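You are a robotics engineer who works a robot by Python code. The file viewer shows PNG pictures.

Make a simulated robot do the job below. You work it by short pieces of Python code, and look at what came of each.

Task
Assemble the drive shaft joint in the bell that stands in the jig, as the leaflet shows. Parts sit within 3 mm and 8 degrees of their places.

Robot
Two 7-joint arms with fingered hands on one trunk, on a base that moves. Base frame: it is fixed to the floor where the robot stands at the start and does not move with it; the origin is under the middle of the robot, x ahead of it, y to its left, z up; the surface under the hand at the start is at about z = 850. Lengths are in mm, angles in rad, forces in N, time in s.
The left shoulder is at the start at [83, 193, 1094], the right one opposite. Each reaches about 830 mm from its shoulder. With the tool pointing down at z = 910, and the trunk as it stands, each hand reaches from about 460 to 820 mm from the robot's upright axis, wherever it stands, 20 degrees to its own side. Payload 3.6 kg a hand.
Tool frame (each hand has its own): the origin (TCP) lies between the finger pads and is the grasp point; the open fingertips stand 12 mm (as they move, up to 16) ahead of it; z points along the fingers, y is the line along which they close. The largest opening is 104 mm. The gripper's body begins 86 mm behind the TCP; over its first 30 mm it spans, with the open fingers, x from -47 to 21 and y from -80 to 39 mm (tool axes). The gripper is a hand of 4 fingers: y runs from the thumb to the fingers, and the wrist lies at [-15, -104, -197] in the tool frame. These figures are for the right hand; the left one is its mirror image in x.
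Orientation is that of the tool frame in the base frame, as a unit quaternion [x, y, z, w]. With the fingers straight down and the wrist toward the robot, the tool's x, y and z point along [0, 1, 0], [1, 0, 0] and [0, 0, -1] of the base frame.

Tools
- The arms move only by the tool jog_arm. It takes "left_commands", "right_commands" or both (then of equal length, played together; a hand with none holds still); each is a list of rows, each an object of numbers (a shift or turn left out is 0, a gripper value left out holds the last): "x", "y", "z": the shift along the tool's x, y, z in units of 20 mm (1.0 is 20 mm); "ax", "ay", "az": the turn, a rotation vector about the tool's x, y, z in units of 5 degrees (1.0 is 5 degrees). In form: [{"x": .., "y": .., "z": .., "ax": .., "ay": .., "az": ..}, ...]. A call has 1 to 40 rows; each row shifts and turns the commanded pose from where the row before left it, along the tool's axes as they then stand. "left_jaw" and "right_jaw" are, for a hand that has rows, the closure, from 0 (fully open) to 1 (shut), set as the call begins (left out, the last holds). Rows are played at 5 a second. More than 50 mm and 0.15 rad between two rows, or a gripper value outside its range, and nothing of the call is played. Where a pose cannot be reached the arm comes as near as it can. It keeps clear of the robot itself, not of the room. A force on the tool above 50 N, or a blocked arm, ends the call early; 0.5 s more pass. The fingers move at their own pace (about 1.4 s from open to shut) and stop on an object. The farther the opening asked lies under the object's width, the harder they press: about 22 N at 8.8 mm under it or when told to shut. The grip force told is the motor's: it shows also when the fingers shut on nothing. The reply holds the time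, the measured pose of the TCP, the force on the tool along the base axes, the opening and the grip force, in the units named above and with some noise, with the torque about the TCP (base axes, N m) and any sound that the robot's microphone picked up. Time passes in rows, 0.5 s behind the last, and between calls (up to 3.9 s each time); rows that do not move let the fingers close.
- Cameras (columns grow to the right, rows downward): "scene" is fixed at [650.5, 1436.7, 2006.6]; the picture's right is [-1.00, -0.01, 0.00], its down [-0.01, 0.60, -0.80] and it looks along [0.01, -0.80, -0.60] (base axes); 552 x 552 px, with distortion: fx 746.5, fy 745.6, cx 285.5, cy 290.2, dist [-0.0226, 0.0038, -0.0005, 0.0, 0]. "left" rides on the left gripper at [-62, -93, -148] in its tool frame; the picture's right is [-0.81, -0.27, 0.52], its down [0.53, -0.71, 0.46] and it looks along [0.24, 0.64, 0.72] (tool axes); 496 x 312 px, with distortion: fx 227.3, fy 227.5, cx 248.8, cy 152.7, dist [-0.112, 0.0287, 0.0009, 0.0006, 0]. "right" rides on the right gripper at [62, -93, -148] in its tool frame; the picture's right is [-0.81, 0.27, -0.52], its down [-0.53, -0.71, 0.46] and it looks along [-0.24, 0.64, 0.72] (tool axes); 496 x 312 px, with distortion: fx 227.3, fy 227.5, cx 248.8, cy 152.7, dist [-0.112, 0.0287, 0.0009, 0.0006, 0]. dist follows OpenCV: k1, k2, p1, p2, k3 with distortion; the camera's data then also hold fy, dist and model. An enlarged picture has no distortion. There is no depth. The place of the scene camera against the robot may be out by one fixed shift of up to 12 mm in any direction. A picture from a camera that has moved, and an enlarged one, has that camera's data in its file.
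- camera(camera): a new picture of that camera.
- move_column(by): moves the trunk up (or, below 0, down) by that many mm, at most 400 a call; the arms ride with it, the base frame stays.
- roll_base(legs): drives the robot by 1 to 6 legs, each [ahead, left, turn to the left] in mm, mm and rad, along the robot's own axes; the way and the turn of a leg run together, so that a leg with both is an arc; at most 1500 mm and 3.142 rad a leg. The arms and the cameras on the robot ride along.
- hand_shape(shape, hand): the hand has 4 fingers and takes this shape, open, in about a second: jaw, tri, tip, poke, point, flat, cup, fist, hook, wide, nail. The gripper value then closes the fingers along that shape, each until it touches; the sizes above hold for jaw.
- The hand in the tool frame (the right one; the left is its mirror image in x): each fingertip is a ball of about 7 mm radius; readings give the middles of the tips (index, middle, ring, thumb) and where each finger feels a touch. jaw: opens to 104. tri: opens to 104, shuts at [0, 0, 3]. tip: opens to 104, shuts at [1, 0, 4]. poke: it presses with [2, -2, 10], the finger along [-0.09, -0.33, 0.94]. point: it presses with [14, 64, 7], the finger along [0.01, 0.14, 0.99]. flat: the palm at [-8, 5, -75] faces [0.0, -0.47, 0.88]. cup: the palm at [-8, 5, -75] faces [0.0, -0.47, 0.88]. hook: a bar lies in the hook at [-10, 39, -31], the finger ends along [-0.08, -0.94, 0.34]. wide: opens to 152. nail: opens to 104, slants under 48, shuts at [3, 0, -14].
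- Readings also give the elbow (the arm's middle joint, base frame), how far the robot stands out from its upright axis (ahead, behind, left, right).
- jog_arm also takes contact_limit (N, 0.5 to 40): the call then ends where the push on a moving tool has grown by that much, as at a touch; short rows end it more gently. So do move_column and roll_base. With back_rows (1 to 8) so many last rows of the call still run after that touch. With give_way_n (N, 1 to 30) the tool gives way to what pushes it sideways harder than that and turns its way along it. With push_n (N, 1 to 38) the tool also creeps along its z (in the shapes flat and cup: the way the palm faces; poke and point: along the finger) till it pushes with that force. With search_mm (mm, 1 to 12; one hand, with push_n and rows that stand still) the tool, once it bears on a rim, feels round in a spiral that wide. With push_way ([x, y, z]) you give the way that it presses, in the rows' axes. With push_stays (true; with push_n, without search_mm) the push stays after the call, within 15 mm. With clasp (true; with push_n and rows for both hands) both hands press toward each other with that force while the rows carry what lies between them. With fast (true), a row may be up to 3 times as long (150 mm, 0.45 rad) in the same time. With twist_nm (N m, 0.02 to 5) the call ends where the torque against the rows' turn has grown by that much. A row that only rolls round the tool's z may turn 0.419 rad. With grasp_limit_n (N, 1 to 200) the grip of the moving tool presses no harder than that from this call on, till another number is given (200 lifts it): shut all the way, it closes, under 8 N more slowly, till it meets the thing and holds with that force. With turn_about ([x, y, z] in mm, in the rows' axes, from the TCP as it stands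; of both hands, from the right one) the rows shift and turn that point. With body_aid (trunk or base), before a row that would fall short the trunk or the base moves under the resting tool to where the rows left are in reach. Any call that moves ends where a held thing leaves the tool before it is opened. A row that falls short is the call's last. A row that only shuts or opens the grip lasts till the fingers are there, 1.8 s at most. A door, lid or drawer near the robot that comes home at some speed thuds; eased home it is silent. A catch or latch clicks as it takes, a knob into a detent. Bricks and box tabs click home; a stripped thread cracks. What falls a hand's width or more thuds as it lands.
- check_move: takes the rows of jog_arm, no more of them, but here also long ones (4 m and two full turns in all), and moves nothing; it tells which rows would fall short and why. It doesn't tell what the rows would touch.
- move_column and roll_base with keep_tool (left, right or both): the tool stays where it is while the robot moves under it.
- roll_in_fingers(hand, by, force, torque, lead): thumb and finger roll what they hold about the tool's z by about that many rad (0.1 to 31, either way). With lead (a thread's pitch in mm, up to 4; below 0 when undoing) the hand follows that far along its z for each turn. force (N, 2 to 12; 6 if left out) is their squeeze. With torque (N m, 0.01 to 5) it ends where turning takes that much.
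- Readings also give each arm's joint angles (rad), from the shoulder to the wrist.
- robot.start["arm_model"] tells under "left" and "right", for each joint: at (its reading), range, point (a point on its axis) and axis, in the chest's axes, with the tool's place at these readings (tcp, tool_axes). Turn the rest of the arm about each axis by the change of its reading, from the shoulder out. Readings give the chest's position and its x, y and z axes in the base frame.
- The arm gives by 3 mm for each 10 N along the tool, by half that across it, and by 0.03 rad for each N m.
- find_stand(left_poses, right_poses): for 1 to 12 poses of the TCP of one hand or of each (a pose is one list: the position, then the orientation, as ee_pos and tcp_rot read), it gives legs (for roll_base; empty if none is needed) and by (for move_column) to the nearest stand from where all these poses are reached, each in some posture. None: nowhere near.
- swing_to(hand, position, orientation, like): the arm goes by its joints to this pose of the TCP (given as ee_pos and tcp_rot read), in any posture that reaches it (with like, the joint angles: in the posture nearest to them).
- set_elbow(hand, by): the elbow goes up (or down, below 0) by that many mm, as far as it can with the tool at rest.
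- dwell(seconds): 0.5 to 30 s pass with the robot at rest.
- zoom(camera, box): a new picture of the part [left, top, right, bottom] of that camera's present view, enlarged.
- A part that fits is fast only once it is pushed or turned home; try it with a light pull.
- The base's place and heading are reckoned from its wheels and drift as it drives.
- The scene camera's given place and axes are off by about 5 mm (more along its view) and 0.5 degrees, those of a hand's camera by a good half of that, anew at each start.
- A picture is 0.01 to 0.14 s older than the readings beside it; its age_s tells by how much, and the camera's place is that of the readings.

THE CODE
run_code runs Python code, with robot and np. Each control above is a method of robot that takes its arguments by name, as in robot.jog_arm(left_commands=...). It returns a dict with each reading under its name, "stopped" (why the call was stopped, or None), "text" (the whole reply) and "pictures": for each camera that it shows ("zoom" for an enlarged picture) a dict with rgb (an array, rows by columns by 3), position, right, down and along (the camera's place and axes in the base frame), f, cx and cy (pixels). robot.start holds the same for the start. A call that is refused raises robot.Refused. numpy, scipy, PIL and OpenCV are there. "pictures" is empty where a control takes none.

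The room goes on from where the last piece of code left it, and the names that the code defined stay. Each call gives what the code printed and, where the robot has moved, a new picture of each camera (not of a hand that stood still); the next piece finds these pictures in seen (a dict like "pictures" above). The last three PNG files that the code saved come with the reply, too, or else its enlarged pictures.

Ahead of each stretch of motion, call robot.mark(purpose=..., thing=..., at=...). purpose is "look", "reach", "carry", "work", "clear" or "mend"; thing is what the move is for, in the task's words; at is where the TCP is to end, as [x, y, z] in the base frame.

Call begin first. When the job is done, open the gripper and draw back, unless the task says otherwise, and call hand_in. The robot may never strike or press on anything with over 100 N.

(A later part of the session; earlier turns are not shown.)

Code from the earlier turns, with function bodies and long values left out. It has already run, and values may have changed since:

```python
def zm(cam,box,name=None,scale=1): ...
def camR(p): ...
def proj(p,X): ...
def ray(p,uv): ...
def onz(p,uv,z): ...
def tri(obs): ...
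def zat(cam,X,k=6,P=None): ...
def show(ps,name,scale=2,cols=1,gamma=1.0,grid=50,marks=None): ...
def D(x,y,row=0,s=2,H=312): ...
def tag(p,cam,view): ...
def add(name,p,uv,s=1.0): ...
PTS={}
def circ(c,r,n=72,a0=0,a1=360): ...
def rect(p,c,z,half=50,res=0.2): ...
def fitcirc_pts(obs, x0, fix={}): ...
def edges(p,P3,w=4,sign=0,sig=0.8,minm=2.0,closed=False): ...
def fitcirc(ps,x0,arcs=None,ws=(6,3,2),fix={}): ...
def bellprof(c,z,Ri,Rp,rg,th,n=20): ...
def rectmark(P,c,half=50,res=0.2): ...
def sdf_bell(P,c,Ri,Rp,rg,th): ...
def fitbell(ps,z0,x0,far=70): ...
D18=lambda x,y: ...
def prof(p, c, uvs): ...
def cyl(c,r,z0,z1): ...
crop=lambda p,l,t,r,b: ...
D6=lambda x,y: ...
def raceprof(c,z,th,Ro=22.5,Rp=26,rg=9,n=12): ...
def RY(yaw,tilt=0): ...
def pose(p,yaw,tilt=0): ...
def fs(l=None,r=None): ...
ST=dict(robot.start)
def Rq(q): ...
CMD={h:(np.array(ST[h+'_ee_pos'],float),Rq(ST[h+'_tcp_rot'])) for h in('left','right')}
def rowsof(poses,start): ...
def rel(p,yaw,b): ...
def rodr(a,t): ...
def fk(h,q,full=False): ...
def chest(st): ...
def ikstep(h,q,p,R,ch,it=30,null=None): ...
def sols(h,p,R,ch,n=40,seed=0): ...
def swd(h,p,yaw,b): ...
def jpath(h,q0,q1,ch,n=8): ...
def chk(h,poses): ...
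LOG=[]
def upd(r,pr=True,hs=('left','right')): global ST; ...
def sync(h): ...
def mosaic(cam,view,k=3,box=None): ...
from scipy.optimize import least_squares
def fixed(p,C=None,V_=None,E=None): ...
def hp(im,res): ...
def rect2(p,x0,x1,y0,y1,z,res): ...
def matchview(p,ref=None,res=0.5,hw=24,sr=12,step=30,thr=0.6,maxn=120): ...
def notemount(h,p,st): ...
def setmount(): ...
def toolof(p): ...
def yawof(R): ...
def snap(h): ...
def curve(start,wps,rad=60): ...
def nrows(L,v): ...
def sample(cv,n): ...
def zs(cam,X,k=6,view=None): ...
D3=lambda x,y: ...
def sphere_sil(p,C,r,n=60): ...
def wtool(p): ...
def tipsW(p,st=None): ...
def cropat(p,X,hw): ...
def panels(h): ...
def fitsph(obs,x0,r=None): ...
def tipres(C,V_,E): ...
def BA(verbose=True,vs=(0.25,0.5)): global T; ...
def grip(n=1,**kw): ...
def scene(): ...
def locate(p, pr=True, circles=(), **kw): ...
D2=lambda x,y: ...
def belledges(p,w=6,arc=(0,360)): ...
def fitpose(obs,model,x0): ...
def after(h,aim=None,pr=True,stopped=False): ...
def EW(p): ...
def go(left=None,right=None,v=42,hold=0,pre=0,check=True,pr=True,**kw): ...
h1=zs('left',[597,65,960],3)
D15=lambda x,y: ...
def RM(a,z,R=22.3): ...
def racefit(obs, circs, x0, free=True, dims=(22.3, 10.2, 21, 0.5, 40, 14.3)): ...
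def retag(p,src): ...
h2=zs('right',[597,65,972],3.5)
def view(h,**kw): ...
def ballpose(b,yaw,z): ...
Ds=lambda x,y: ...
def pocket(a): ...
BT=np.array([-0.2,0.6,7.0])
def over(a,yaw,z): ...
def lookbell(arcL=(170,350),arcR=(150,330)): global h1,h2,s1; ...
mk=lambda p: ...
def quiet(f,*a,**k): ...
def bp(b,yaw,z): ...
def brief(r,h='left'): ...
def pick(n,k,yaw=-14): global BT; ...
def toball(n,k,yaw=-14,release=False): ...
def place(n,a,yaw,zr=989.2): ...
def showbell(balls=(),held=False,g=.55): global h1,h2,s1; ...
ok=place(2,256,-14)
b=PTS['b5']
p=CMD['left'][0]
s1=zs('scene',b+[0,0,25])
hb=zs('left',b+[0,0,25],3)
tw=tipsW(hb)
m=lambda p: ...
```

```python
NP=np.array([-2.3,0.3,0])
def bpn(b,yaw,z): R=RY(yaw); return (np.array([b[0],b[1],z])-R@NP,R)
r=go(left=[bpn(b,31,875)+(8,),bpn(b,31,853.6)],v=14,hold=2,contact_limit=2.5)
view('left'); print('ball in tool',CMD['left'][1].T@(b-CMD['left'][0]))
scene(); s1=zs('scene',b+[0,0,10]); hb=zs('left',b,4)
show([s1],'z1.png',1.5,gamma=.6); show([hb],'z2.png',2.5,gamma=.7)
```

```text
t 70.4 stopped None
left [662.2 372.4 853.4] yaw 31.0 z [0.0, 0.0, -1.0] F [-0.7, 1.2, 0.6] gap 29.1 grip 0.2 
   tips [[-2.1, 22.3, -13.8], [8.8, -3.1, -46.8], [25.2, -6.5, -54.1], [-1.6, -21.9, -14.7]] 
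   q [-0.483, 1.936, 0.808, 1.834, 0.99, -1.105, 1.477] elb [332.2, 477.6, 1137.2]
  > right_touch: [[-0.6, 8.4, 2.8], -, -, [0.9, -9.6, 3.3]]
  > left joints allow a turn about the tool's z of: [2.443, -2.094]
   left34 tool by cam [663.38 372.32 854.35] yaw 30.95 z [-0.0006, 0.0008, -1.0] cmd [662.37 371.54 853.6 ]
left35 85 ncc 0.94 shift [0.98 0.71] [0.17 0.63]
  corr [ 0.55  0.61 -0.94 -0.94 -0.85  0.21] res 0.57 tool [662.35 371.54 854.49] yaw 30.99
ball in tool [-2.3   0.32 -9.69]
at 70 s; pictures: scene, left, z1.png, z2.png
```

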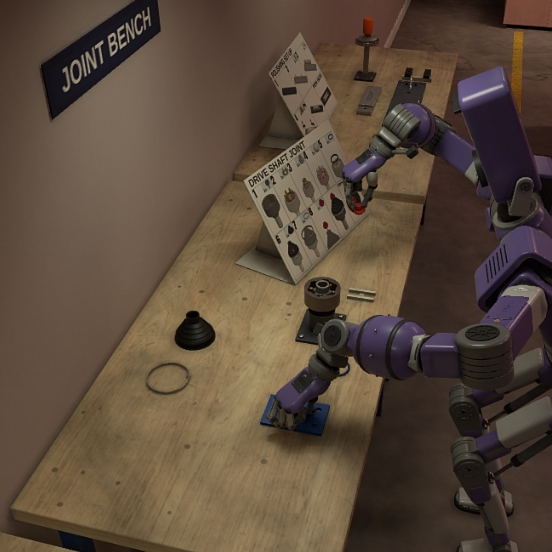

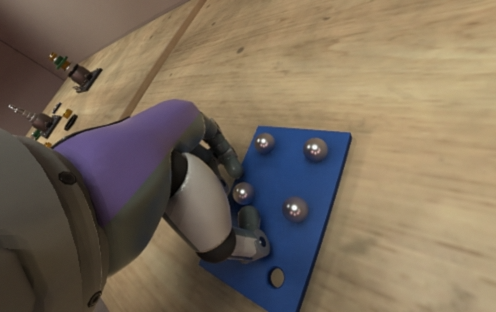

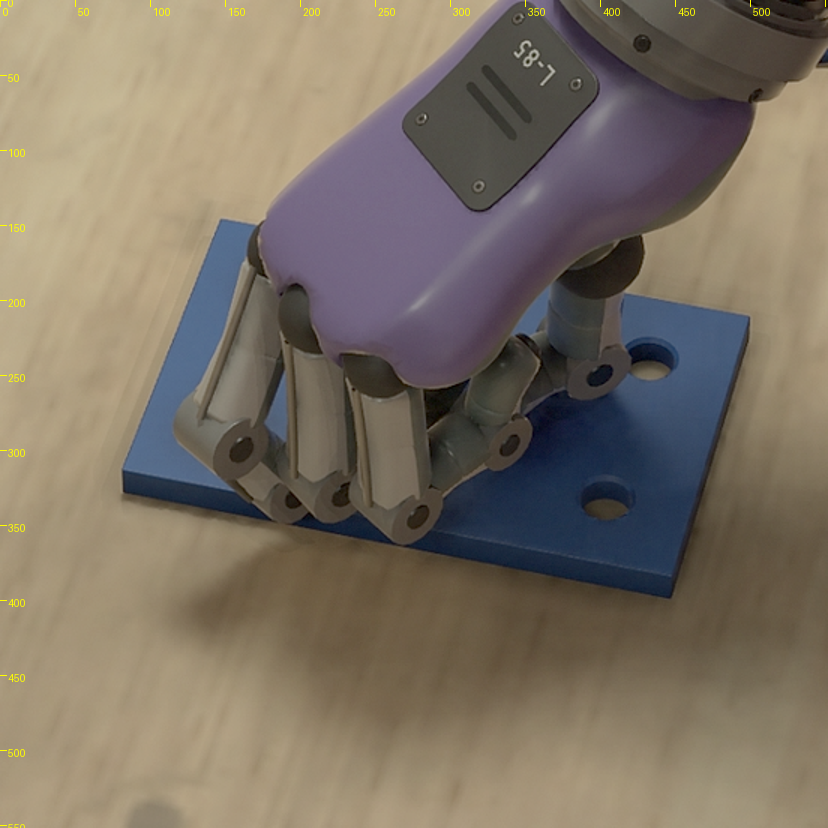

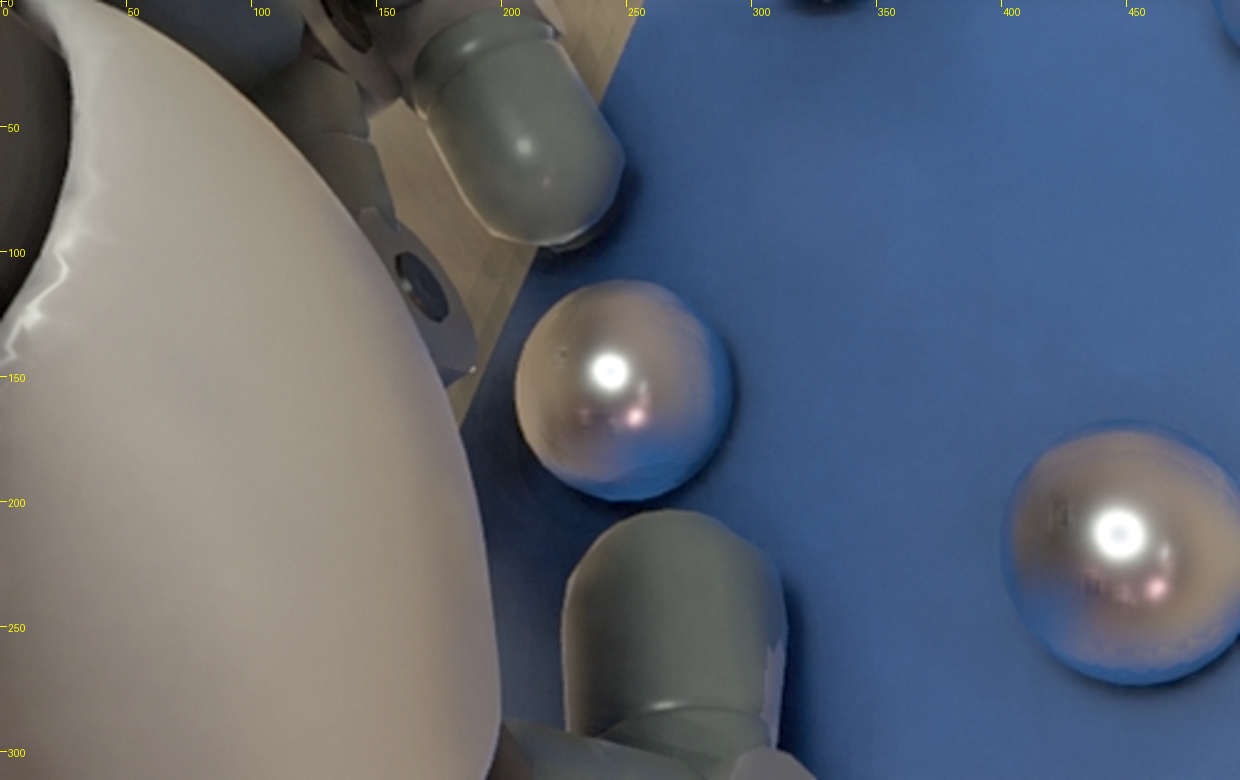

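```python
r=go(left=[bpn(b,31,849.5)],v=6,hold=2,contact_limit=2)
view('left'); print('ball in tool',CMD['left'][1].T@(b-CMD['left'][0]))
hb=zs('left',b,4); show([hb],'z2.png',2,gamma=.7)
```

```text
t 71.7 stopped stopped in row 4 (left hand): the force on the tool changed by as much as was asked; the commanded pose now lies on the row's line, as far along as the tool got
left [662.  371.8 850.8] yaw 31.0 z [0.001, 0.002, -1.0] F [0.1, -0.6, 1.2] gap 29.1 grip 0.1 
   tips [[-2.1, 22.3, -13.8], [8.8, -3.1, -46.8], [25.2, -6.5, -54.1], [-1.6, -21.9, -14.7]] 
   q [-0.487, 1.937, 0.806, 1.833, 0.984, -1.098, 1.484] elb [333.6, 477.3, 1137.0]
  > left_touch: [[-6.1, 18.0, -7.2], -, -, -]
  > right_touch: [[-0.3, 7.9, 4.5], -, -, [0.3, -9.4, 3.1]]
  > left joints allow a turn about the tool's z of: [2.443, -2.094]
  > stopped in row 4 (left hand): the force on the tool changed by as much as was asked; the commanded pose now lies on the row's line, as far along as the tool got
   left36 tool by cam [663.65 371.29 852.98] yaw 30.94 z [0.0011, 0.0013, -1.0] cmd [662.82 371.54 851.89]
left37 82 ncc 0.93 shift [ 1.8  -0.11] [0.39 0.76]
  corr [ 0.04  1.06  0.35 -1.5  -0.64  0.17] res 0.52 tool [662.58 371.64 852.2 ] yaw 31.00
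ball in tool [ -2.26   0.08 -11.98]
at 72 s; pictures: scene, z2.png
```

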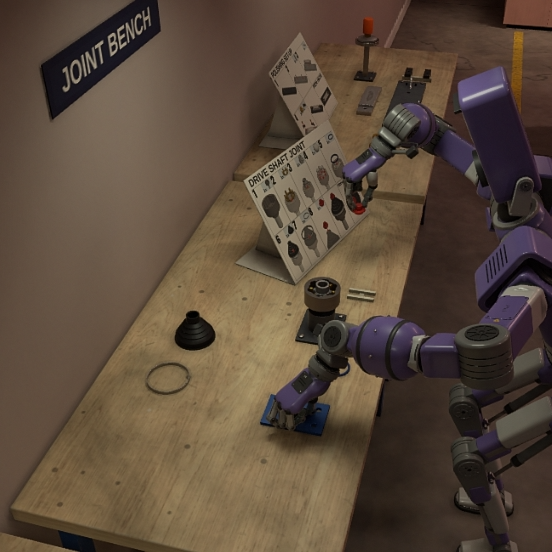

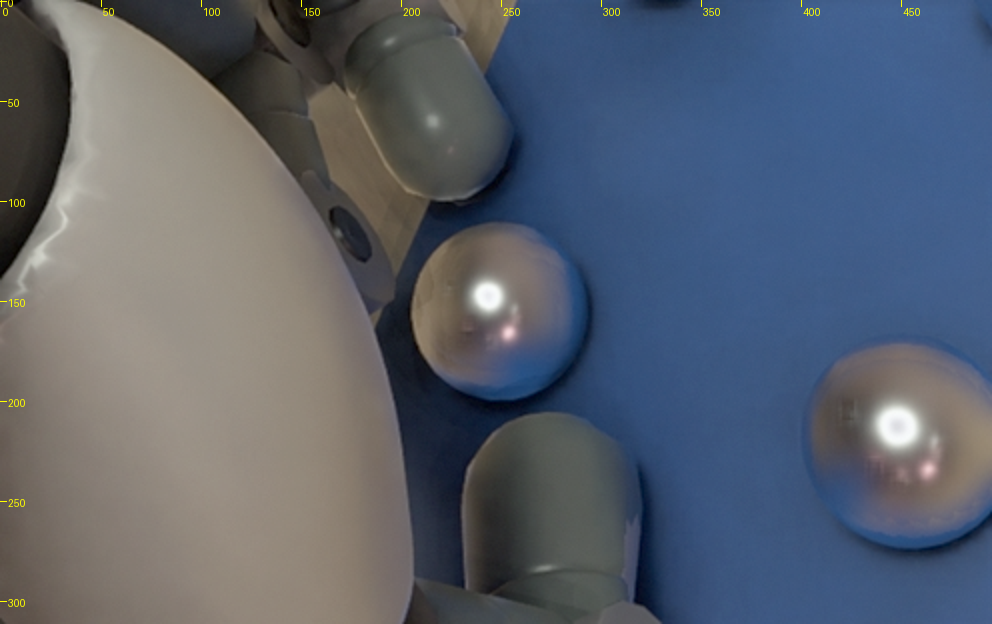

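```python
r=upd(robot.jog_arm(left_commands=[{},{}],left_jaw=1.0,grasp_limit_n=5),hs=['left'])
snap('left'); hb0=zs('left',b,4)
robot.mark(purpose='carry',thing='ball 3',at=[578.7,82.5,971])
r=upd(robot.jog_arm(left_commands=[{'z':-0.2},{'z':-0.4},{'z':-0.2},{}]),hs=['left'])
view('left'); hb=zs('left',b+[0,0,16],4); show([hb0,hb],'z2.png',2,cols=2,gamma=.7)
```

```text
t 73.5 stopped None
left [662.1 371.7 850.4] yaw 31.0 z [0.001, 0.002, -1.0] F [-1.1, -0.9, 1.2] gap 17.4 grip 4.7 
   tips [[-3.4, 15.8, -14.7], [9.3, -3.6, -53.9], [25.3, -7.1, -62.1], [-3.2, -13.9, -16.1]] 
   q [-0.489, 1.937, 0.806, 1.833, 0.984, -1.098, 1.484] elb [329.9, 476.0, 1136.1]
  > left_touch: [[-2.3, 10.4, -13.9], -, -, [-1.8, -6.6, -14.9]]
  > right_touch: [[-0.7, 8.1, 3.3], -, -, [0.0, -9.3, 3.1]]
  > left joints allow a turn about the tool's z of: [2.443, -2.094]
t 74.7 stopped None
left [662.2 371.4 866.8] yaw 31.0 z [0.0, 0.0, -1.0] F [0.2, 0.3, -0.4] gap 15.7 grip 4.9 
   tips [[-3.0, 14.8, -15.2], [8.8, -3.0, -57.0], [24.3, -5.3, -63.9], [-2.6, -12.8, -15.1]] 
   q [-0.45, 1.93, 0.813, 1.84, 1.016, -1.127, 1.45] elb [329.5, 479.5, 1142.1]
  > left_touch: [[-1.9, 10.0, -14.4], -, -, [-1.9, -7.0, -13.7]]
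  > right_touch: [[0.4, 7.8, 3.5], -, -, [-0.1, -10.0, 2.5]]
  > left joints allow a turn about the tool's z of: [2.443, -2.094]
left39 110 ncc 0.95 shift [1.38 0.11] [0.2 0.7]
  corr [ 0.18  0.91 -0.5  -1.26 -1.12 -0.22] res 0.4 tool [662.63 371.39 867.63] yaw 30.96
at 75 s; pictures: scene, left, z2.png
```

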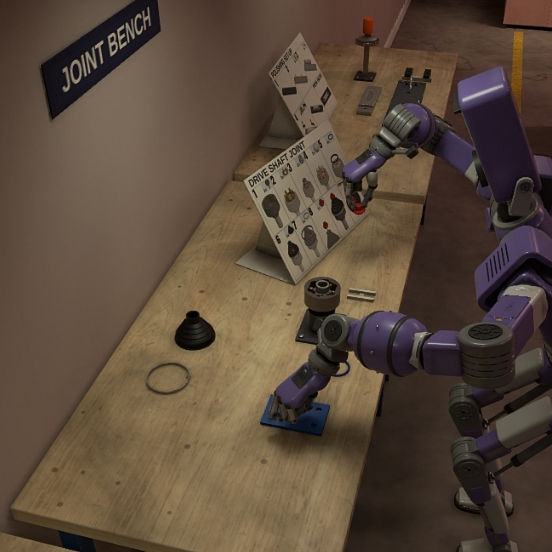

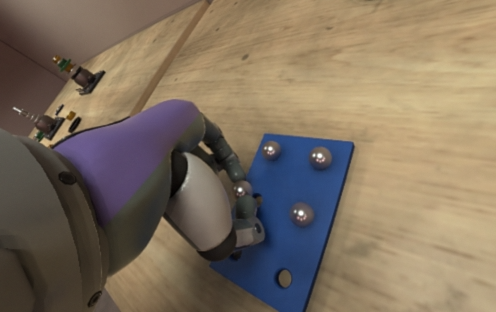

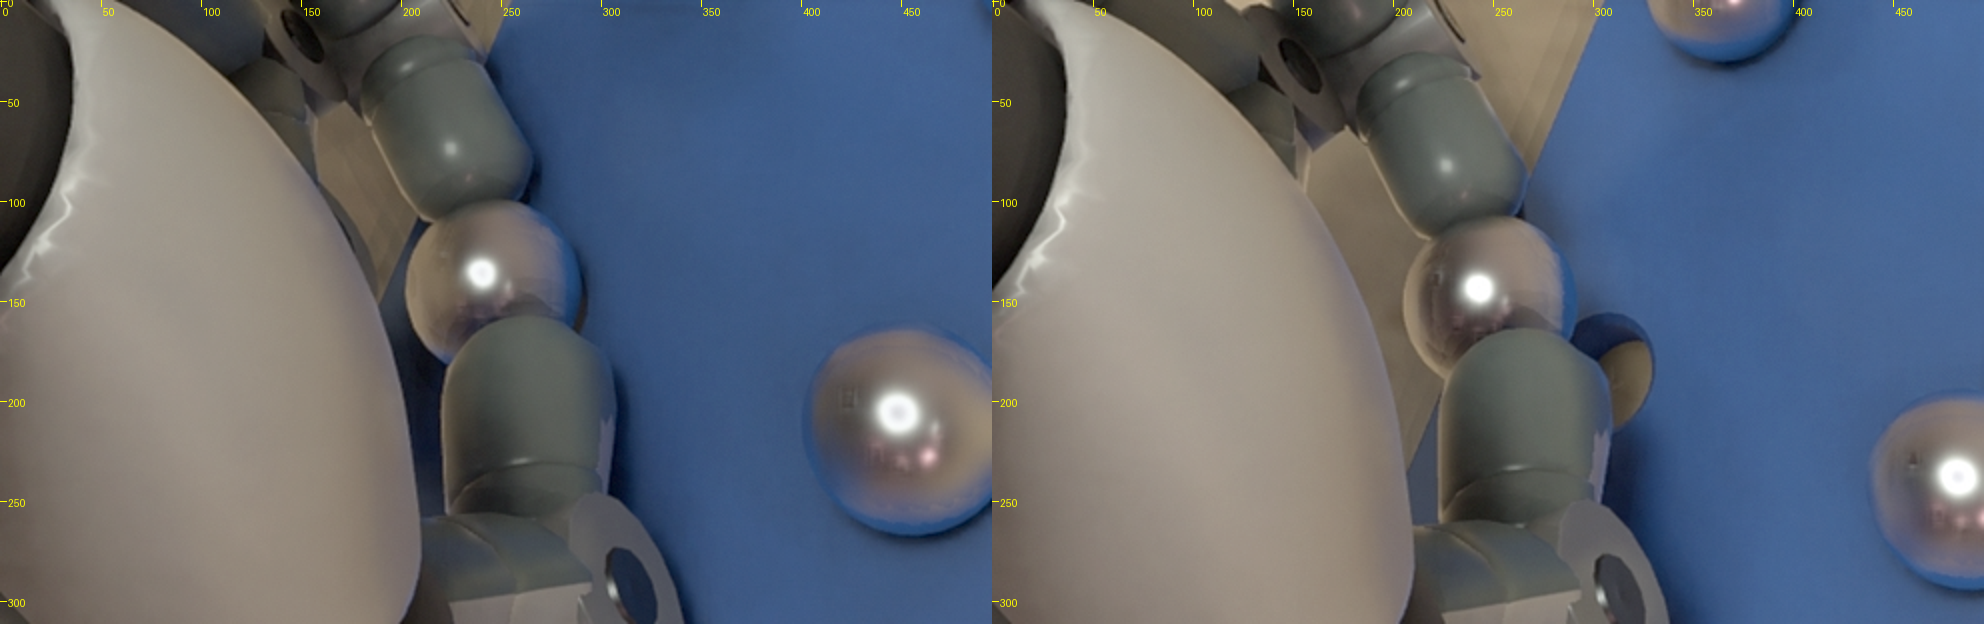

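```python
def ballinhand(z=-13.3):
    tp,R=CMD['left']; c=tp+R@[-2.1,1.2,z]; p=zs('left',c,5); q=fixed(p)
    for w in (9,4,2):
        S=sphere_sil(p,c,8.5,72); uv=proj(q,S)-proj(q,c); ang=np.degrees(np.arctan2(uv[:,1],uv[:,0]))%360
        E=np.vstack([edges(p,S[np.where((ang>a)&(ang<b_))[0][np.argsort(ang[(ang>a)&(ang<b_)])]],w) for a,b_ in((135,225),(295,360))])
        d=ray(q,E)
        s=least_squares(lambda x:np.r_[np.linalg.norm(np.cross(tp+R@x-q['position'],d),axis=1)-8.5,(x[2]-z)*.7],R.T@(c-tp),loss='soft_l1',f_scale=.15); c=tp+R@s.x
    global HB; HB=(p,c); return s.x
BT=ballinhand(); print(BT)
def place(n,a,yaw,zr=969.6):
    global BT
    p=CMD['left'][0]; g=over(a,yaw,980); y0=yawof(CMD['left'][1])
    robot.mark(purpose='carry',thing='ball %d'%n,at=[float(g[0][0]),float(g[0][1]),zr])
    d=g[0][:2]-p[:2]; d/=np.linalg.norm(d)
    r=go(left=[(np.r_[p[:2]+d*30,985],RY(y0+.15*(yaw-y0)),75),(np.r_[g[0][:2]-d*6,1006],RY(yaw),24),g],v=38,hold=2,pr=False); brief(r)
    if r['stopped']: return False
    quiet(view,'left'); BT=ballinhand(); bw=CMD['left'][0]+CMD['left'][1]@BT; print('hover: ball',bw,'pocket',pocket(a),'in hand',BT)
    if np.linalg.norm(bw[:2]-pocket(a))>4.5 or r['left_finger_gap']<9: return False
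    r=go(left=[over(a,yaw,zr)],v=8,hold=1,contact_limit=2.5,pr=False); brief(r)
    quiet(view,'left'); bw=CMD['left'][0]+CMD['left'][1]@BT; print('low: ball',bw,'off',bw[:2]-pocket(a))
    return np.linalg.norm(bw[:2]-pocket(a))<1.3 and not r['stopped']
show([HB[0]],'z3.png',2,gamma=.7,marks=[[proj(fixed(HB[0]),sphere_sil(HB[0],HB[1],8.5))]])
if np.abs(BT-[-2.1,1.2,-13.3]).max()<1.5:
    ok=place(3,136,33); print(ok); showbell([76,256],True)
```

```text
[ -2.38   0.01 -13.33]
  t 77.9 stop None F [0.0, -0.4, -0.5] gap 15.8 grip 5.7 ['left_touch: [[-2.2, 10.3, -14.6], -, -, [-3.2, -5.9, -14.4]]'] q [-0.559, 2.564, 1.37, 2.047, 1.353, -1.784, 2.089]
hover: ball [579.9   83.08 993.57] pocket [578.7   82.46] in hand [ -2.87   0.53 -13.49]
  t 79.2 stop None F [0.6, -0.4, -0.7] gap 15.8 grip 4.9 ['left_touch: [[-1.7, 9.9, -14.2], -, -, [-3.3, -7.0, -14.8]]'] q [-0.583, 2.562, 1.37, 2.058, 1.33, -1.784, 2.101]
low: ball [579.41  83.01 982.59] off [0.71 0.55]
True
at 79 s; pictures: scene, left, z3.png, z1.png, z2.png
```

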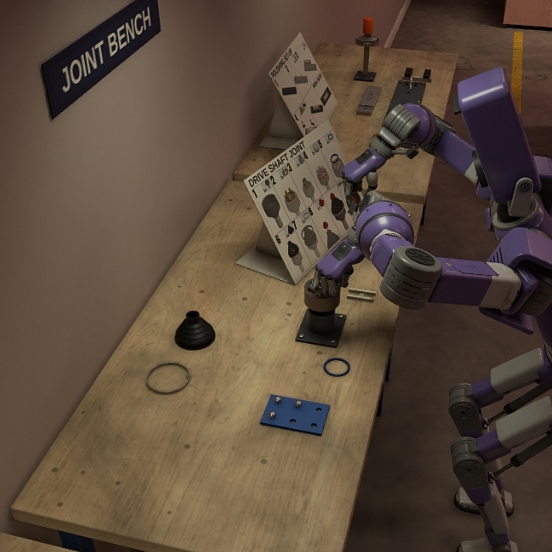

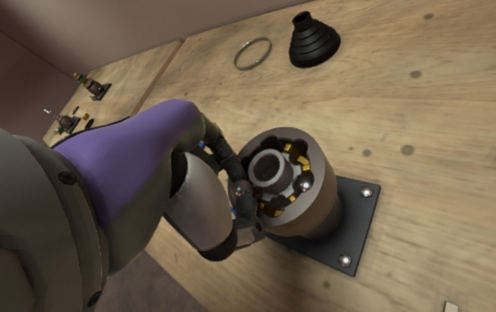

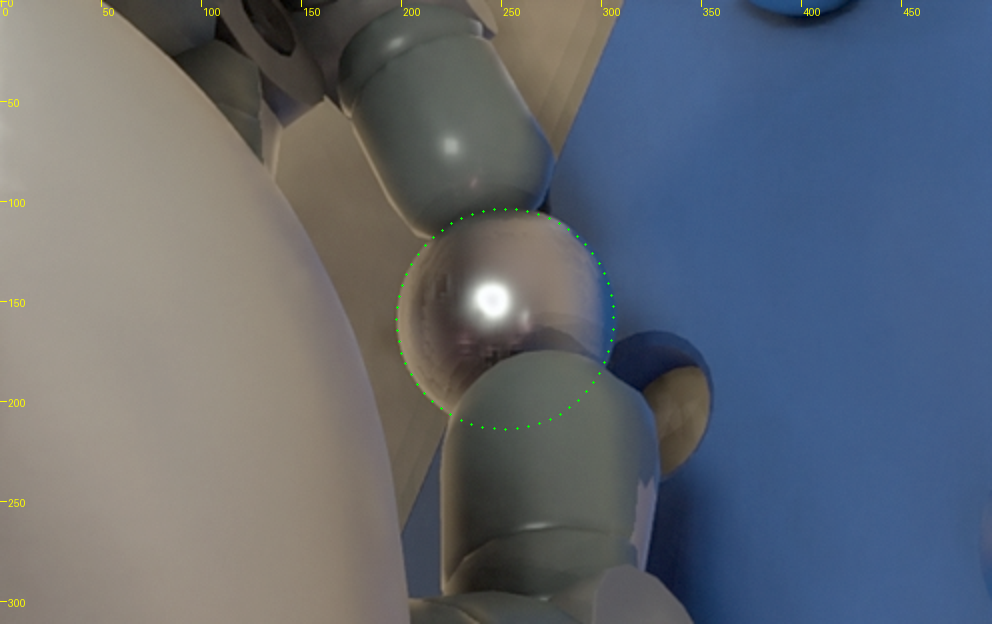

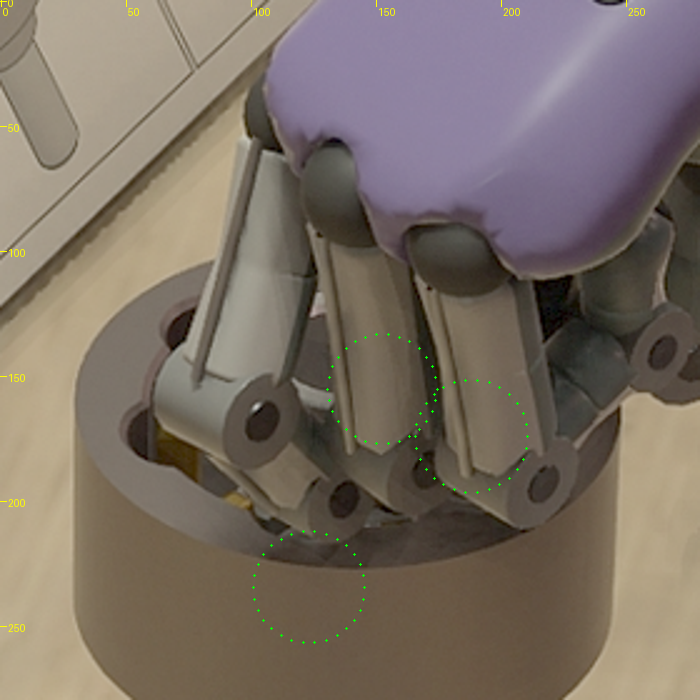

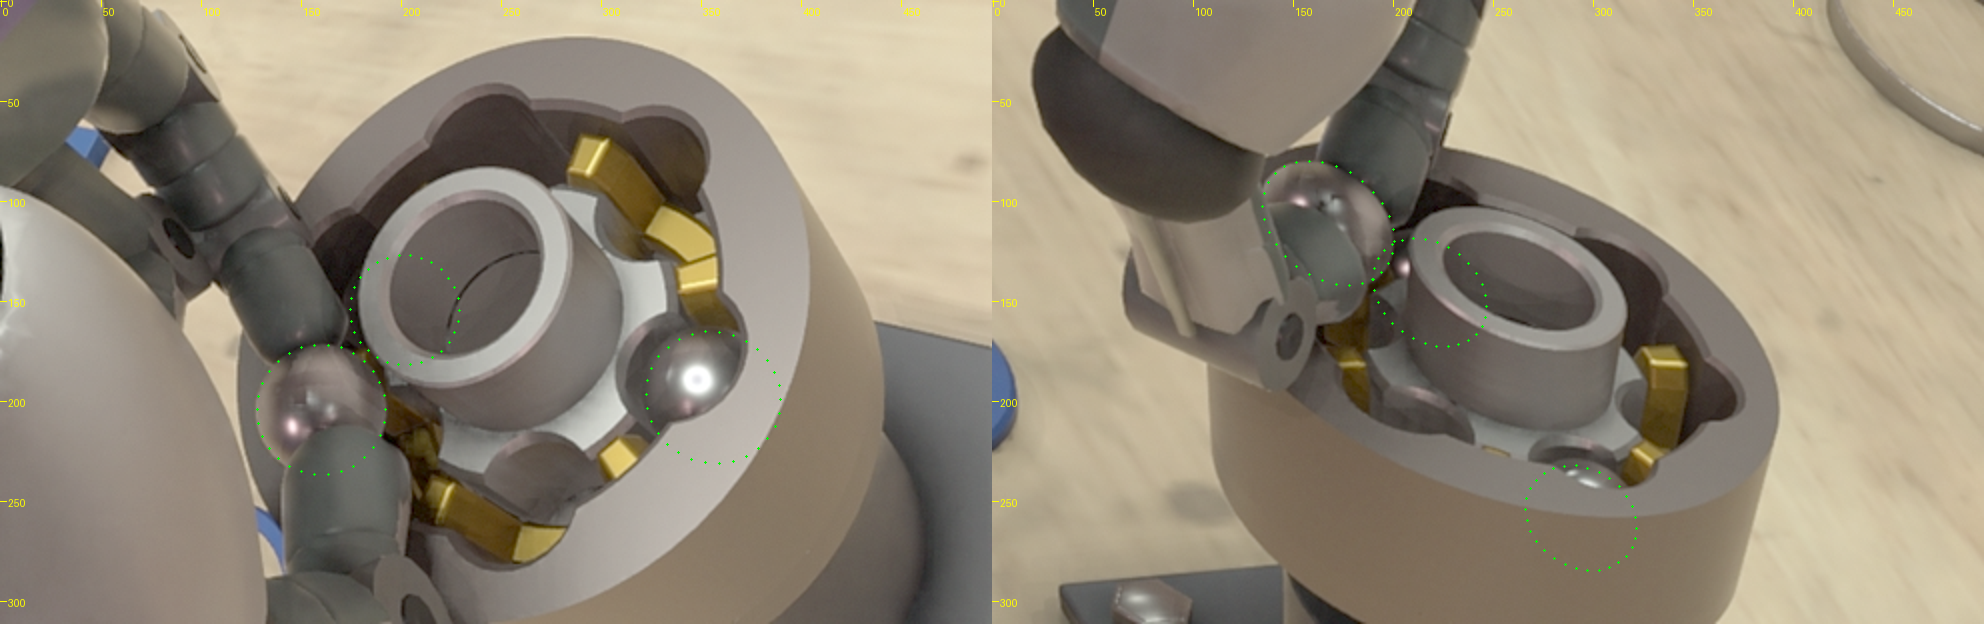

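```python
def toball(n,k,yaw):
    b=PTS[k]; p=CMD['left'][0]
    wp=[(p+[0,0,42],CMD['left'][1],22),([b[0]-6,b[1]-35,985],RY(yaw),90),bpn(b,yaw,870)]
    robot.mark(purpose='reach',thing='ball %d'%n,at=[float(b[0]),float(b[1]),852])
    r=go(left=wp,v=40,hold=2,pr=False,pre=2,left_jaw=0.72); brief(r); quiet(view,'left'); print('hover',CMD['left'][1].T@(b-CMD['left'][0]))
def pick(n,k,yaw):
    b=PTS[k]; global BT
    r=go(left=[bpn(b,yaw,860)+(5,),bpn(b,yaw,850.5)],v=10,hold=1,contact_limit=2,pr=False); brief(r); quiet(view,'left')
    e=CMD['left'][1].T@(b-CMD['left'][0]); print('ball in tool',e)
    if abs(e[0]-NP[0])>1.3 or abs(e[1])>3.5 or e[2]>-11.3: return False
    r=upd(robot.jog_arm(left_commands=[{},{}],left_jaw=1.0,grasp_limit_n=5),False); brief(r); quiet(view,'left')
    BT=ballinhand(); print('gripped',BT); show([HB[0]],'z3.png',2,gamma=.7,marks=[[proj(fixed(HB[0]),sphere_sil(HB[0],HB[1],8.5))]])
    return True
toball(4,'b2',31); showbell([76,256,136])
print(chk('left',[bpn(PTS['b2'],31,852),(np.array([650,300,990]),RY(30)),over(316,30,1005),over(316,30,969)]))
```

```text
t 83.2 stop None F [-1.1, -1.0, -0.1] gap 28.6 grip 0.0 [] q [-0.723, 1.93, 1.168, 1.936, 0.949, -1.304, 1.513]
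hover [-0.54  0.93  6.18]
left hand would fall short: row 3, 4 (row 3: joint 2 at its end (1 is at the shoulder); short by 34.0 mm and 0.0 rad; another posture of the arm reaches the last pose; with body_aid the robot looks for a place from which the rows are in reach)
at 83 s; pictures: scene, left, z1.png, z2.png
```

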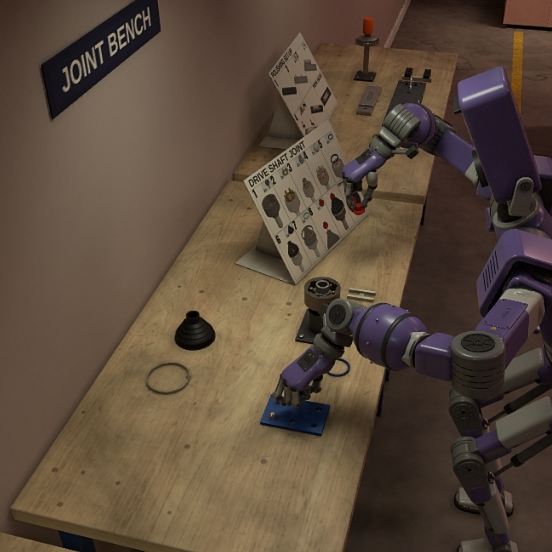

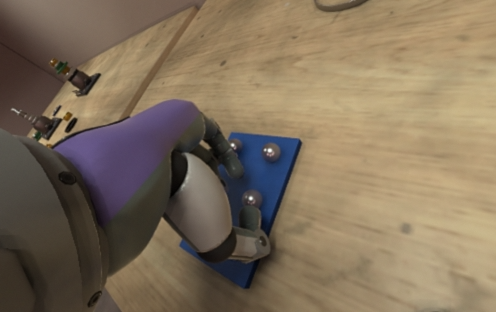

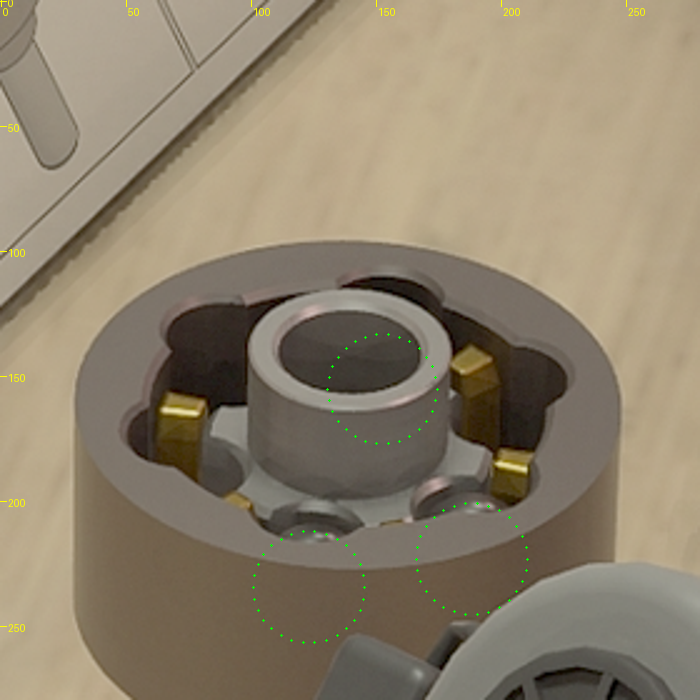

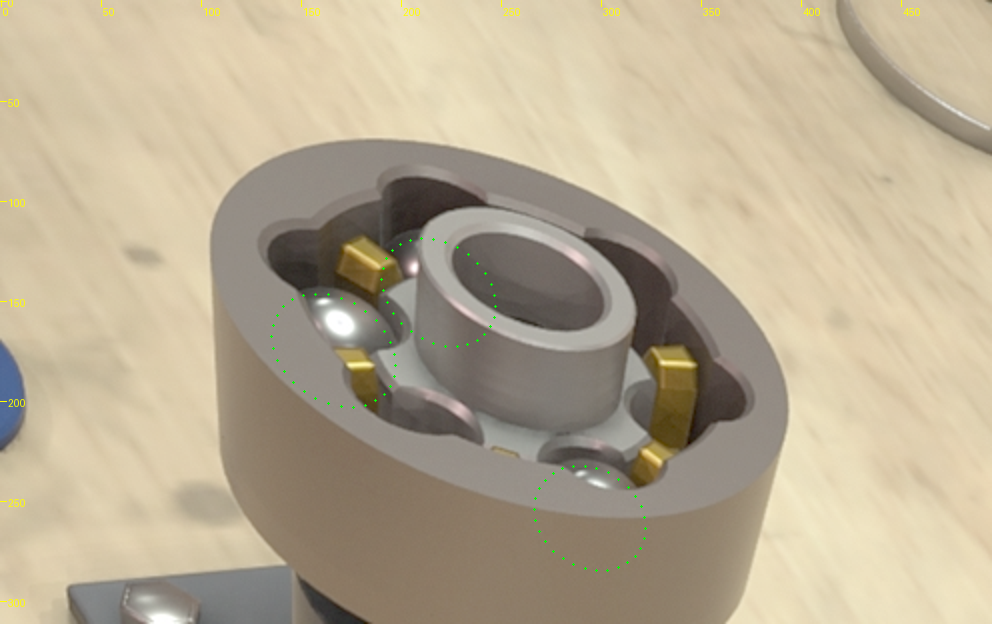

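```python
ch=chest(ST)
for a,y in ((196,-66),(16,-66),(316,-125),(316,22)):
    print(a,y,chk('left',[bpn(PTS['b2'],31,852),(np.array([650,300,990]),RY(15)),over(a,y,1005),over(a,y,969)]))
def near(h,pose_,like,n=30):
    S=[s for s in sols(h,pose_[0],pose_[1],ch,n) if np.abs(s[1]-like).max()<1.5]
    return S[0] if S else None
F1=np.array([2.1,0.7,-1.3,1.9,1.2,-1.4,0.6])
for nm,ps_ in dict(g316=over(316,38,970),g16=over(16,-66,970),b4=bpn(PTS['b4'],-59,900),b4b=bpn(PTS['b4'],31,900),b1=bpn(PTS['b1'],-14,900),ring=(np.array([565,200,850]),RY(-40)),bell=(np.array([597,65,990]),RY(-14))).items():
    s=near('left',ps_,F1+[0,0,0,0,0,0,np.radians(yawof(ps_[1]))],60); print(nm,*(s if s else ['none']))
```

```text
196 -66 every row is in reach
16 -66 every row is in reach
316 -125 left hand would fall short: row 3, 4 (row 3: joint 2 at its end (1 is at the shoulder); short by 14.0 mm and 0.122 rad; another posture of the arm reaches the last pose; with body_aid the robot looks for a place from which the rows are in reach)
316 22 left hand would fall short: row 3, 4 (row 3: joint 2 at its end (1 is at the shoulder); short by 18.0 mm and 0.0 rad; another posture of the arm reaches the last pose; with body_aid the robot looks for a place from which the rows are in reach)
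g316 0.29022376630905455 [ 2.59  0.41 -1.86  1.81  1.39 -1.72  2.1 ] [ 455.37  274.11 1210.5 ]
g16 0.7712370593785829 [ 2.13  0.85 -1.29  1.74  1.69 -1.19 -0.14] [ 425.2   396.47 1092.99]
b4 0.7084759213825413 [ 2.2   1.07 -1.63  1.01  2.15 -1.22 -1.07] [ 378.95  446.59 1097.  ]
b4b 0.657810616397349 [ 2.14  1.16 -1.54  1.66  0.97 -1.35  1.23] [ 357.68  463.66 1090.43]
b1 0.6638295106841556 [ 1.4   1.04 -0.49  1.65  1.08 -1.34  0.21] [346.25 452.77 993.03]
ring 0.34022483798251413 [ 1.47  1.31 -0.96  2.17  1.24 -0.99  0.28] [ 299.49  492.39 1038.1 ]
bell 0.44065284304763574 [ 2.37  0.79 -1.51  2.07  1.22 -1.44  1.18] [ 428.97  382.62 1145.65]
at 83 s; pictures: scene
```

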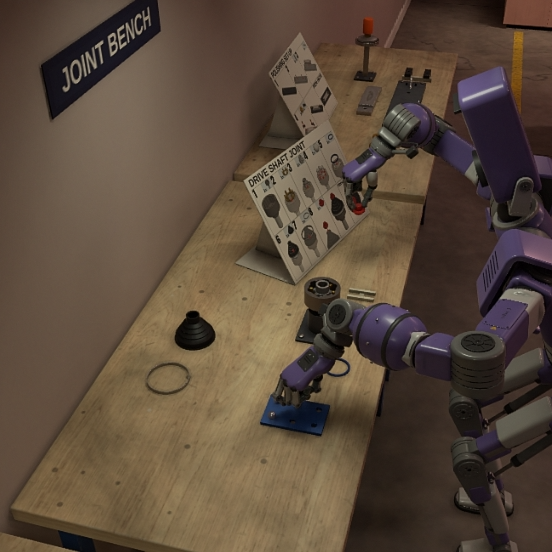

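```python
ok=pick(4,'b2',31)
if ok and np.abs(BT-[-2.4,0.5,-13.3]).max()<1.8:
    ok=place(4,196,-66); print(ok); showbell([76,256,136],True)
```

```text
t 84.9 stop stopped in row 5 (left hand): the force on the tool changed by as much as was asked; the commanded pose now lies on the row's line, as far along as the tool got F [1.5, 0.6, 1.2] gap 28.6 grip 0.0 ['left_touch: [[-6.0, 17.1, -6.9], -, -, -]'] q [-0.75, 1.934, 1.141, 1.93, 0.915, -1.267, 1.543]
ball in tool [ -2.33   0.5  -11.92]
  t 86.6 stop None F [0.4, 0.6, 1.2] gap 12.6 grip 5.0 ['left_touch: [[-3.1, 9.0, -12.4], -, -, [-2.3, -8.9, -14.2]]'] q [-0.75, 1.934, 1.141, 1.93, 0.916, -1.267, 1.541]
gripped [ -2.8   -1.48 -13.48]
at 87 s; pictures: scene, left, z3.png
```

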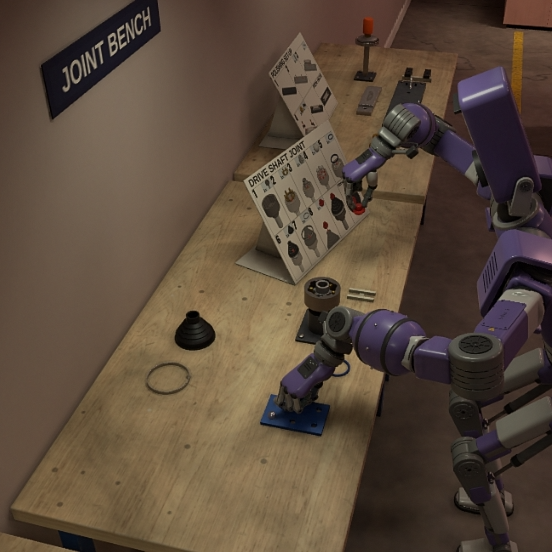

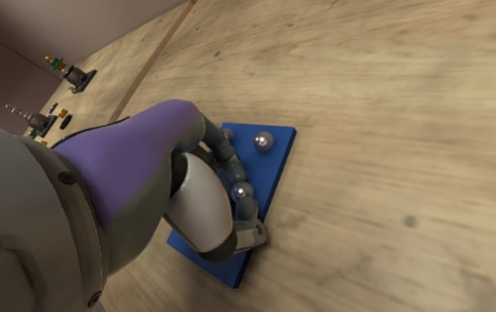

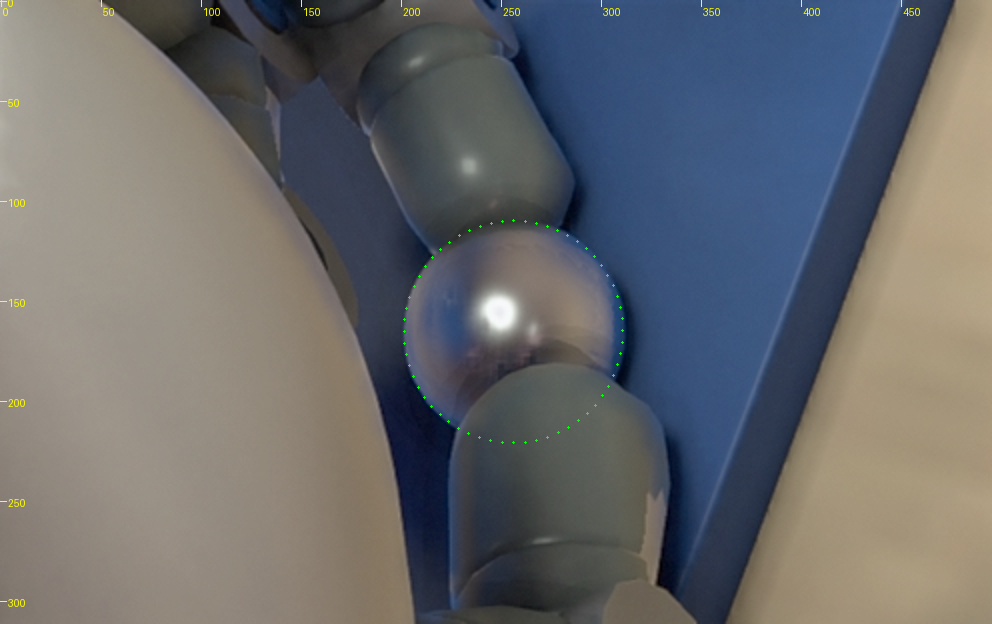

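```python
def lift():
    global BT
    r=upd(robot.jog_arm(left_commands=[{'z':-0.3},{'z':-0.5}]),False); brief(r); quiet(view,'left'); BT=ballinhand(); print('lifted',BT); return r
robot.mark(purpose='carry',thing='ball 4',at=[572.4,57.2,970])
r=lift()
if r['left_finger_gap']>11.5 and np.abs(BT-[-2.5,-0.3,-13.3]).max()<2:
    ok=place(4,196,-66); print(ok); showbell([76,256,136],True)
```

```text
t 87.4 stop None F [-1.0, -1.2, -1.0] gap 12.6 grip 4.9 ['left_touch: [[-2.6, 7.6, -13.2], -, -, [-2.0, -9.1, -13.1]]'] q [-0.717, 1.93, 1.152, 1.934, 0.946, -1.293, 1.517]
lifted [ -2.56  -1.51 -13.25]
  t 91.7 stop None F [0.3, 0.2, -0.7] gap 12.9 grip 4.4 ['left_touch: [[-1.9, 7.9, -13.2], -, -, [-1.4, -8.8, -13.4]]'] q [-0.653, 2.243, 1.422, 1.95, 1.799, -0.958, 0.009]
hover: ball [572.61  56.29 993.52] pocket [572.41  57.23] in hand [ -2.49  -1.66 -13.54]
  t 93.4 stop stopped in row 5 (left hand): the force on the tool changed by as much as was asked; the commanded pose now lies on the row's line, as far along as the tool got F [-0.8, -0.4, 1.2] gap 11.9 grip 4.4 ['left_touch: [[-3.1, 8.4, -11.9], -, -, [-1.1, -8.6, -13.3]]'] q [-0.66, 2.236, 1.419, 1.958, 1.789, -0.951, 0.021]
low: ball [572.29  57.79 982.29] off [-0.12  0.56]
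False
at 93 s; pictures: scene, left, z1.png, z2.png
```

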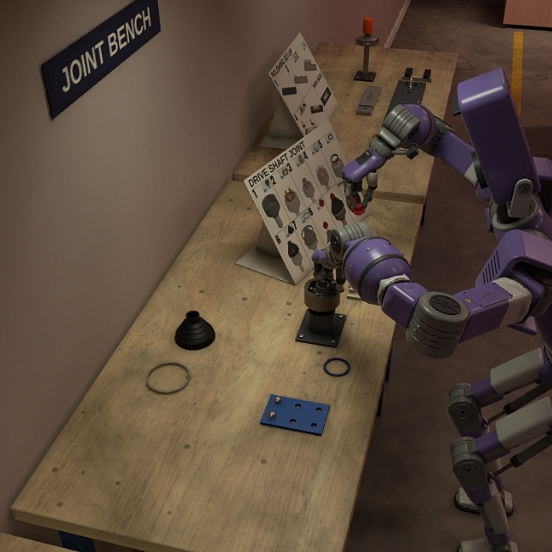

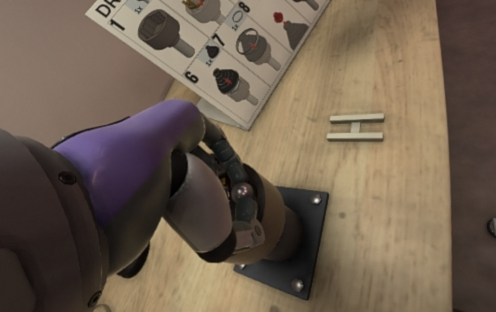

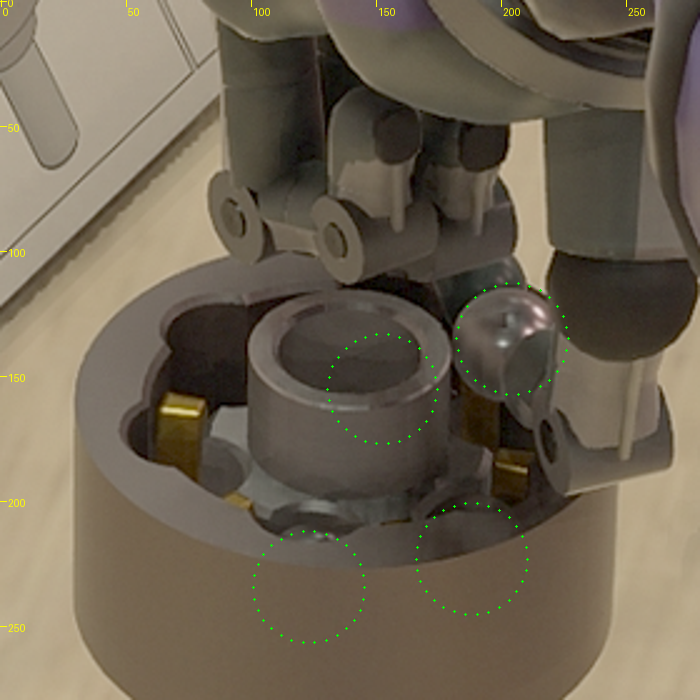

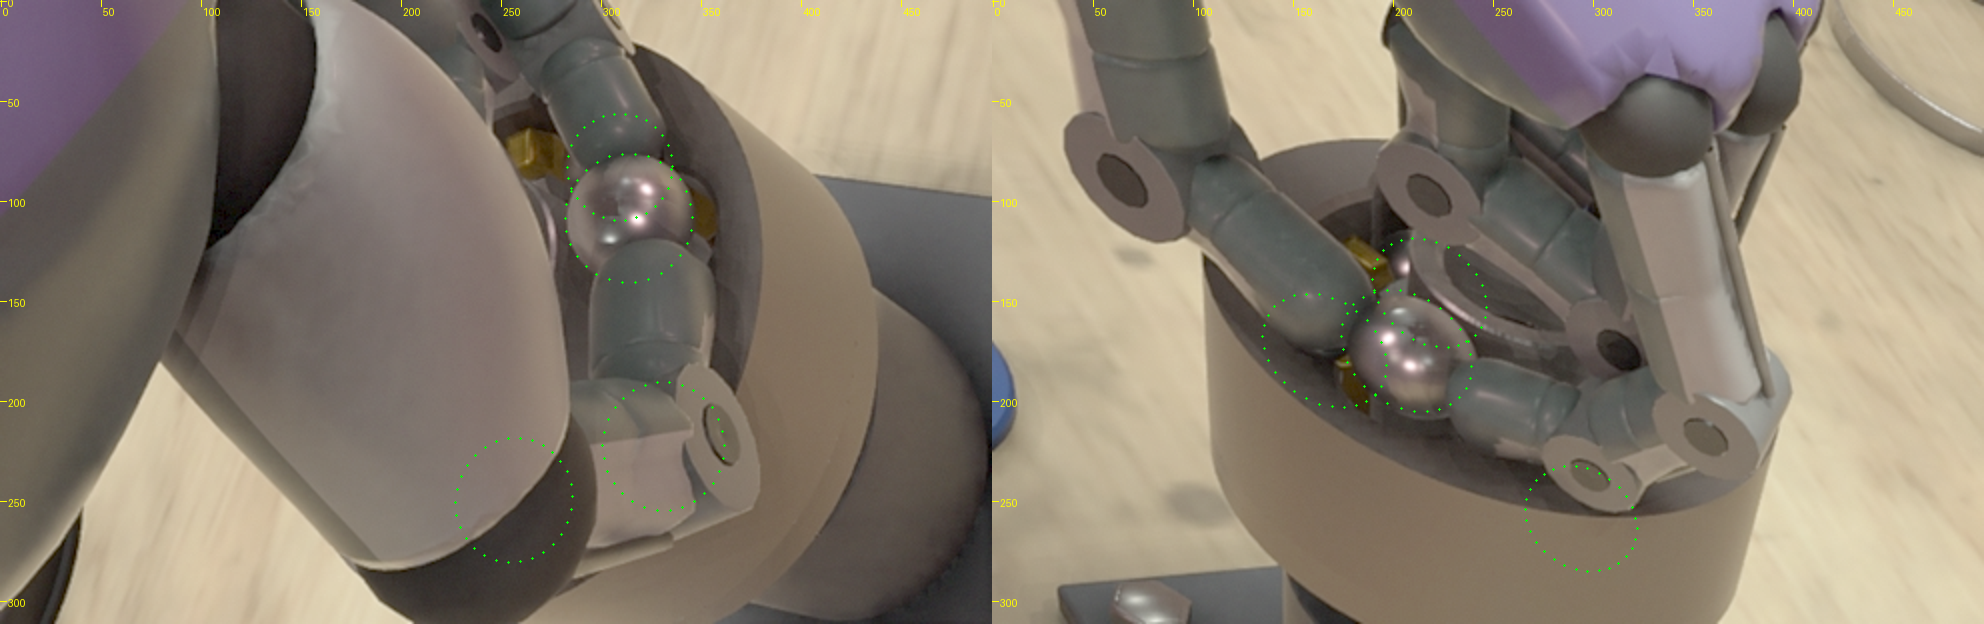

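```python
robot.mark(purpose='clear',thing='ball 4',at=[575,75,1030])
p=CMD['left'][0]
r=go(left=[(p+[0,0,35],CMD['left'][1],20),(p+[10,40,62],RY(-64))],v=34,pre=2,left_jaw=0.72,pr=False); brief(r)
showbell([76,256,136,196]); ch=chest(ST)
q0=np.array(ST['left_joint angles'])
for z in (930,):
    tgt_=bpn(PTS['b4'],-59,z)
    for s in [s for s in sols('left',*tgt_,ch,80) if s[1][1]<1.5 and s[1][0]>0.5 and s[1][5]<0 and s[1][4]>0][::2]:
        print(round(s[0],2),s[1],s[2])
q1,e=ikstep('left',[2.0,1.05,-1.2,1.0,2.0,-1.25,-1.1],*tgt_,ch); print(q1,e); jpath('left',q0,q1,ch)
```

```text
t 96.1 stop None F [0.0, 1.1, -0.7] gap 30.2 grip 0.0 [] q [-0.55, 2.171, 1.463, 1.873, 1.937, -1.094, -0.084]
0.67 [ 2.29  1.06 -1.67  1.01  2.16 -1.27 -1.03] [ 379.57  446.54 1108.82]
0.61 [ 2.04  1.05 -1.21  1.01  1.91 -1.39 -0.97] [ 383.51  443.9  1076.95]
0.37 [ 1.74  0.9  -0.52  1.01  1.48 -1.64 -0.94] [ 399.33  420.42 1026.72]
0.24 [ 1.67  0.79 -0.24  1.01  1.25 -1.76 -0.97] [ 411.31  399.61 1007.1 ]
0.05 [ 1.66  0.58  0.18  1.01  0.82 -1.96 -1.09] [435.25 354.42 989.77]
[ 2.07  1.05 -1.25  1.01  1.94 -1.38 -0.98] 1.046314881276057e-07
    [ 584.32   97.91 1029.06] [-0. -0. -1.] [ 384.62  428.12 1168.72]
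    [ 625.76  220.56 1052.47] [ 0.07  0.09 -0.99] [ 331.43  461.62 1189.88]
    [ 631.2   339.64 1062.91] [ 0.08  0.11 -0.99] [ 281.38  489.73 1181.73]
    [ 617.4   430.23 1043.47] [ 0.07  0.05 -1.  ] [ 247.26  509.08 1150.27]
    [607.67 476.24 998.19] [ 0.05 -0.04 -1.  ] [ 237.67  517.25 1107.24]
    [615.98 475.85 946.99] [ 0.02 -0.13 -0.99] [ 254.51  513.33 1067.37]
    [641.65 441.68 911.54] [-0.01 -0.17 -0.98] [ 292.34  498.18 1044.53]
    [675.54 395.49 904.54] [-0.03 -0.13 -0.99] [ 339.83  474.15 1048.01]
    [709.3  360.1  929.95] [ 0. -0. -1.] [ 382.9   444.57 1080.35]
at 96 s; pictures: scene, left, z1.png, z2.png
```

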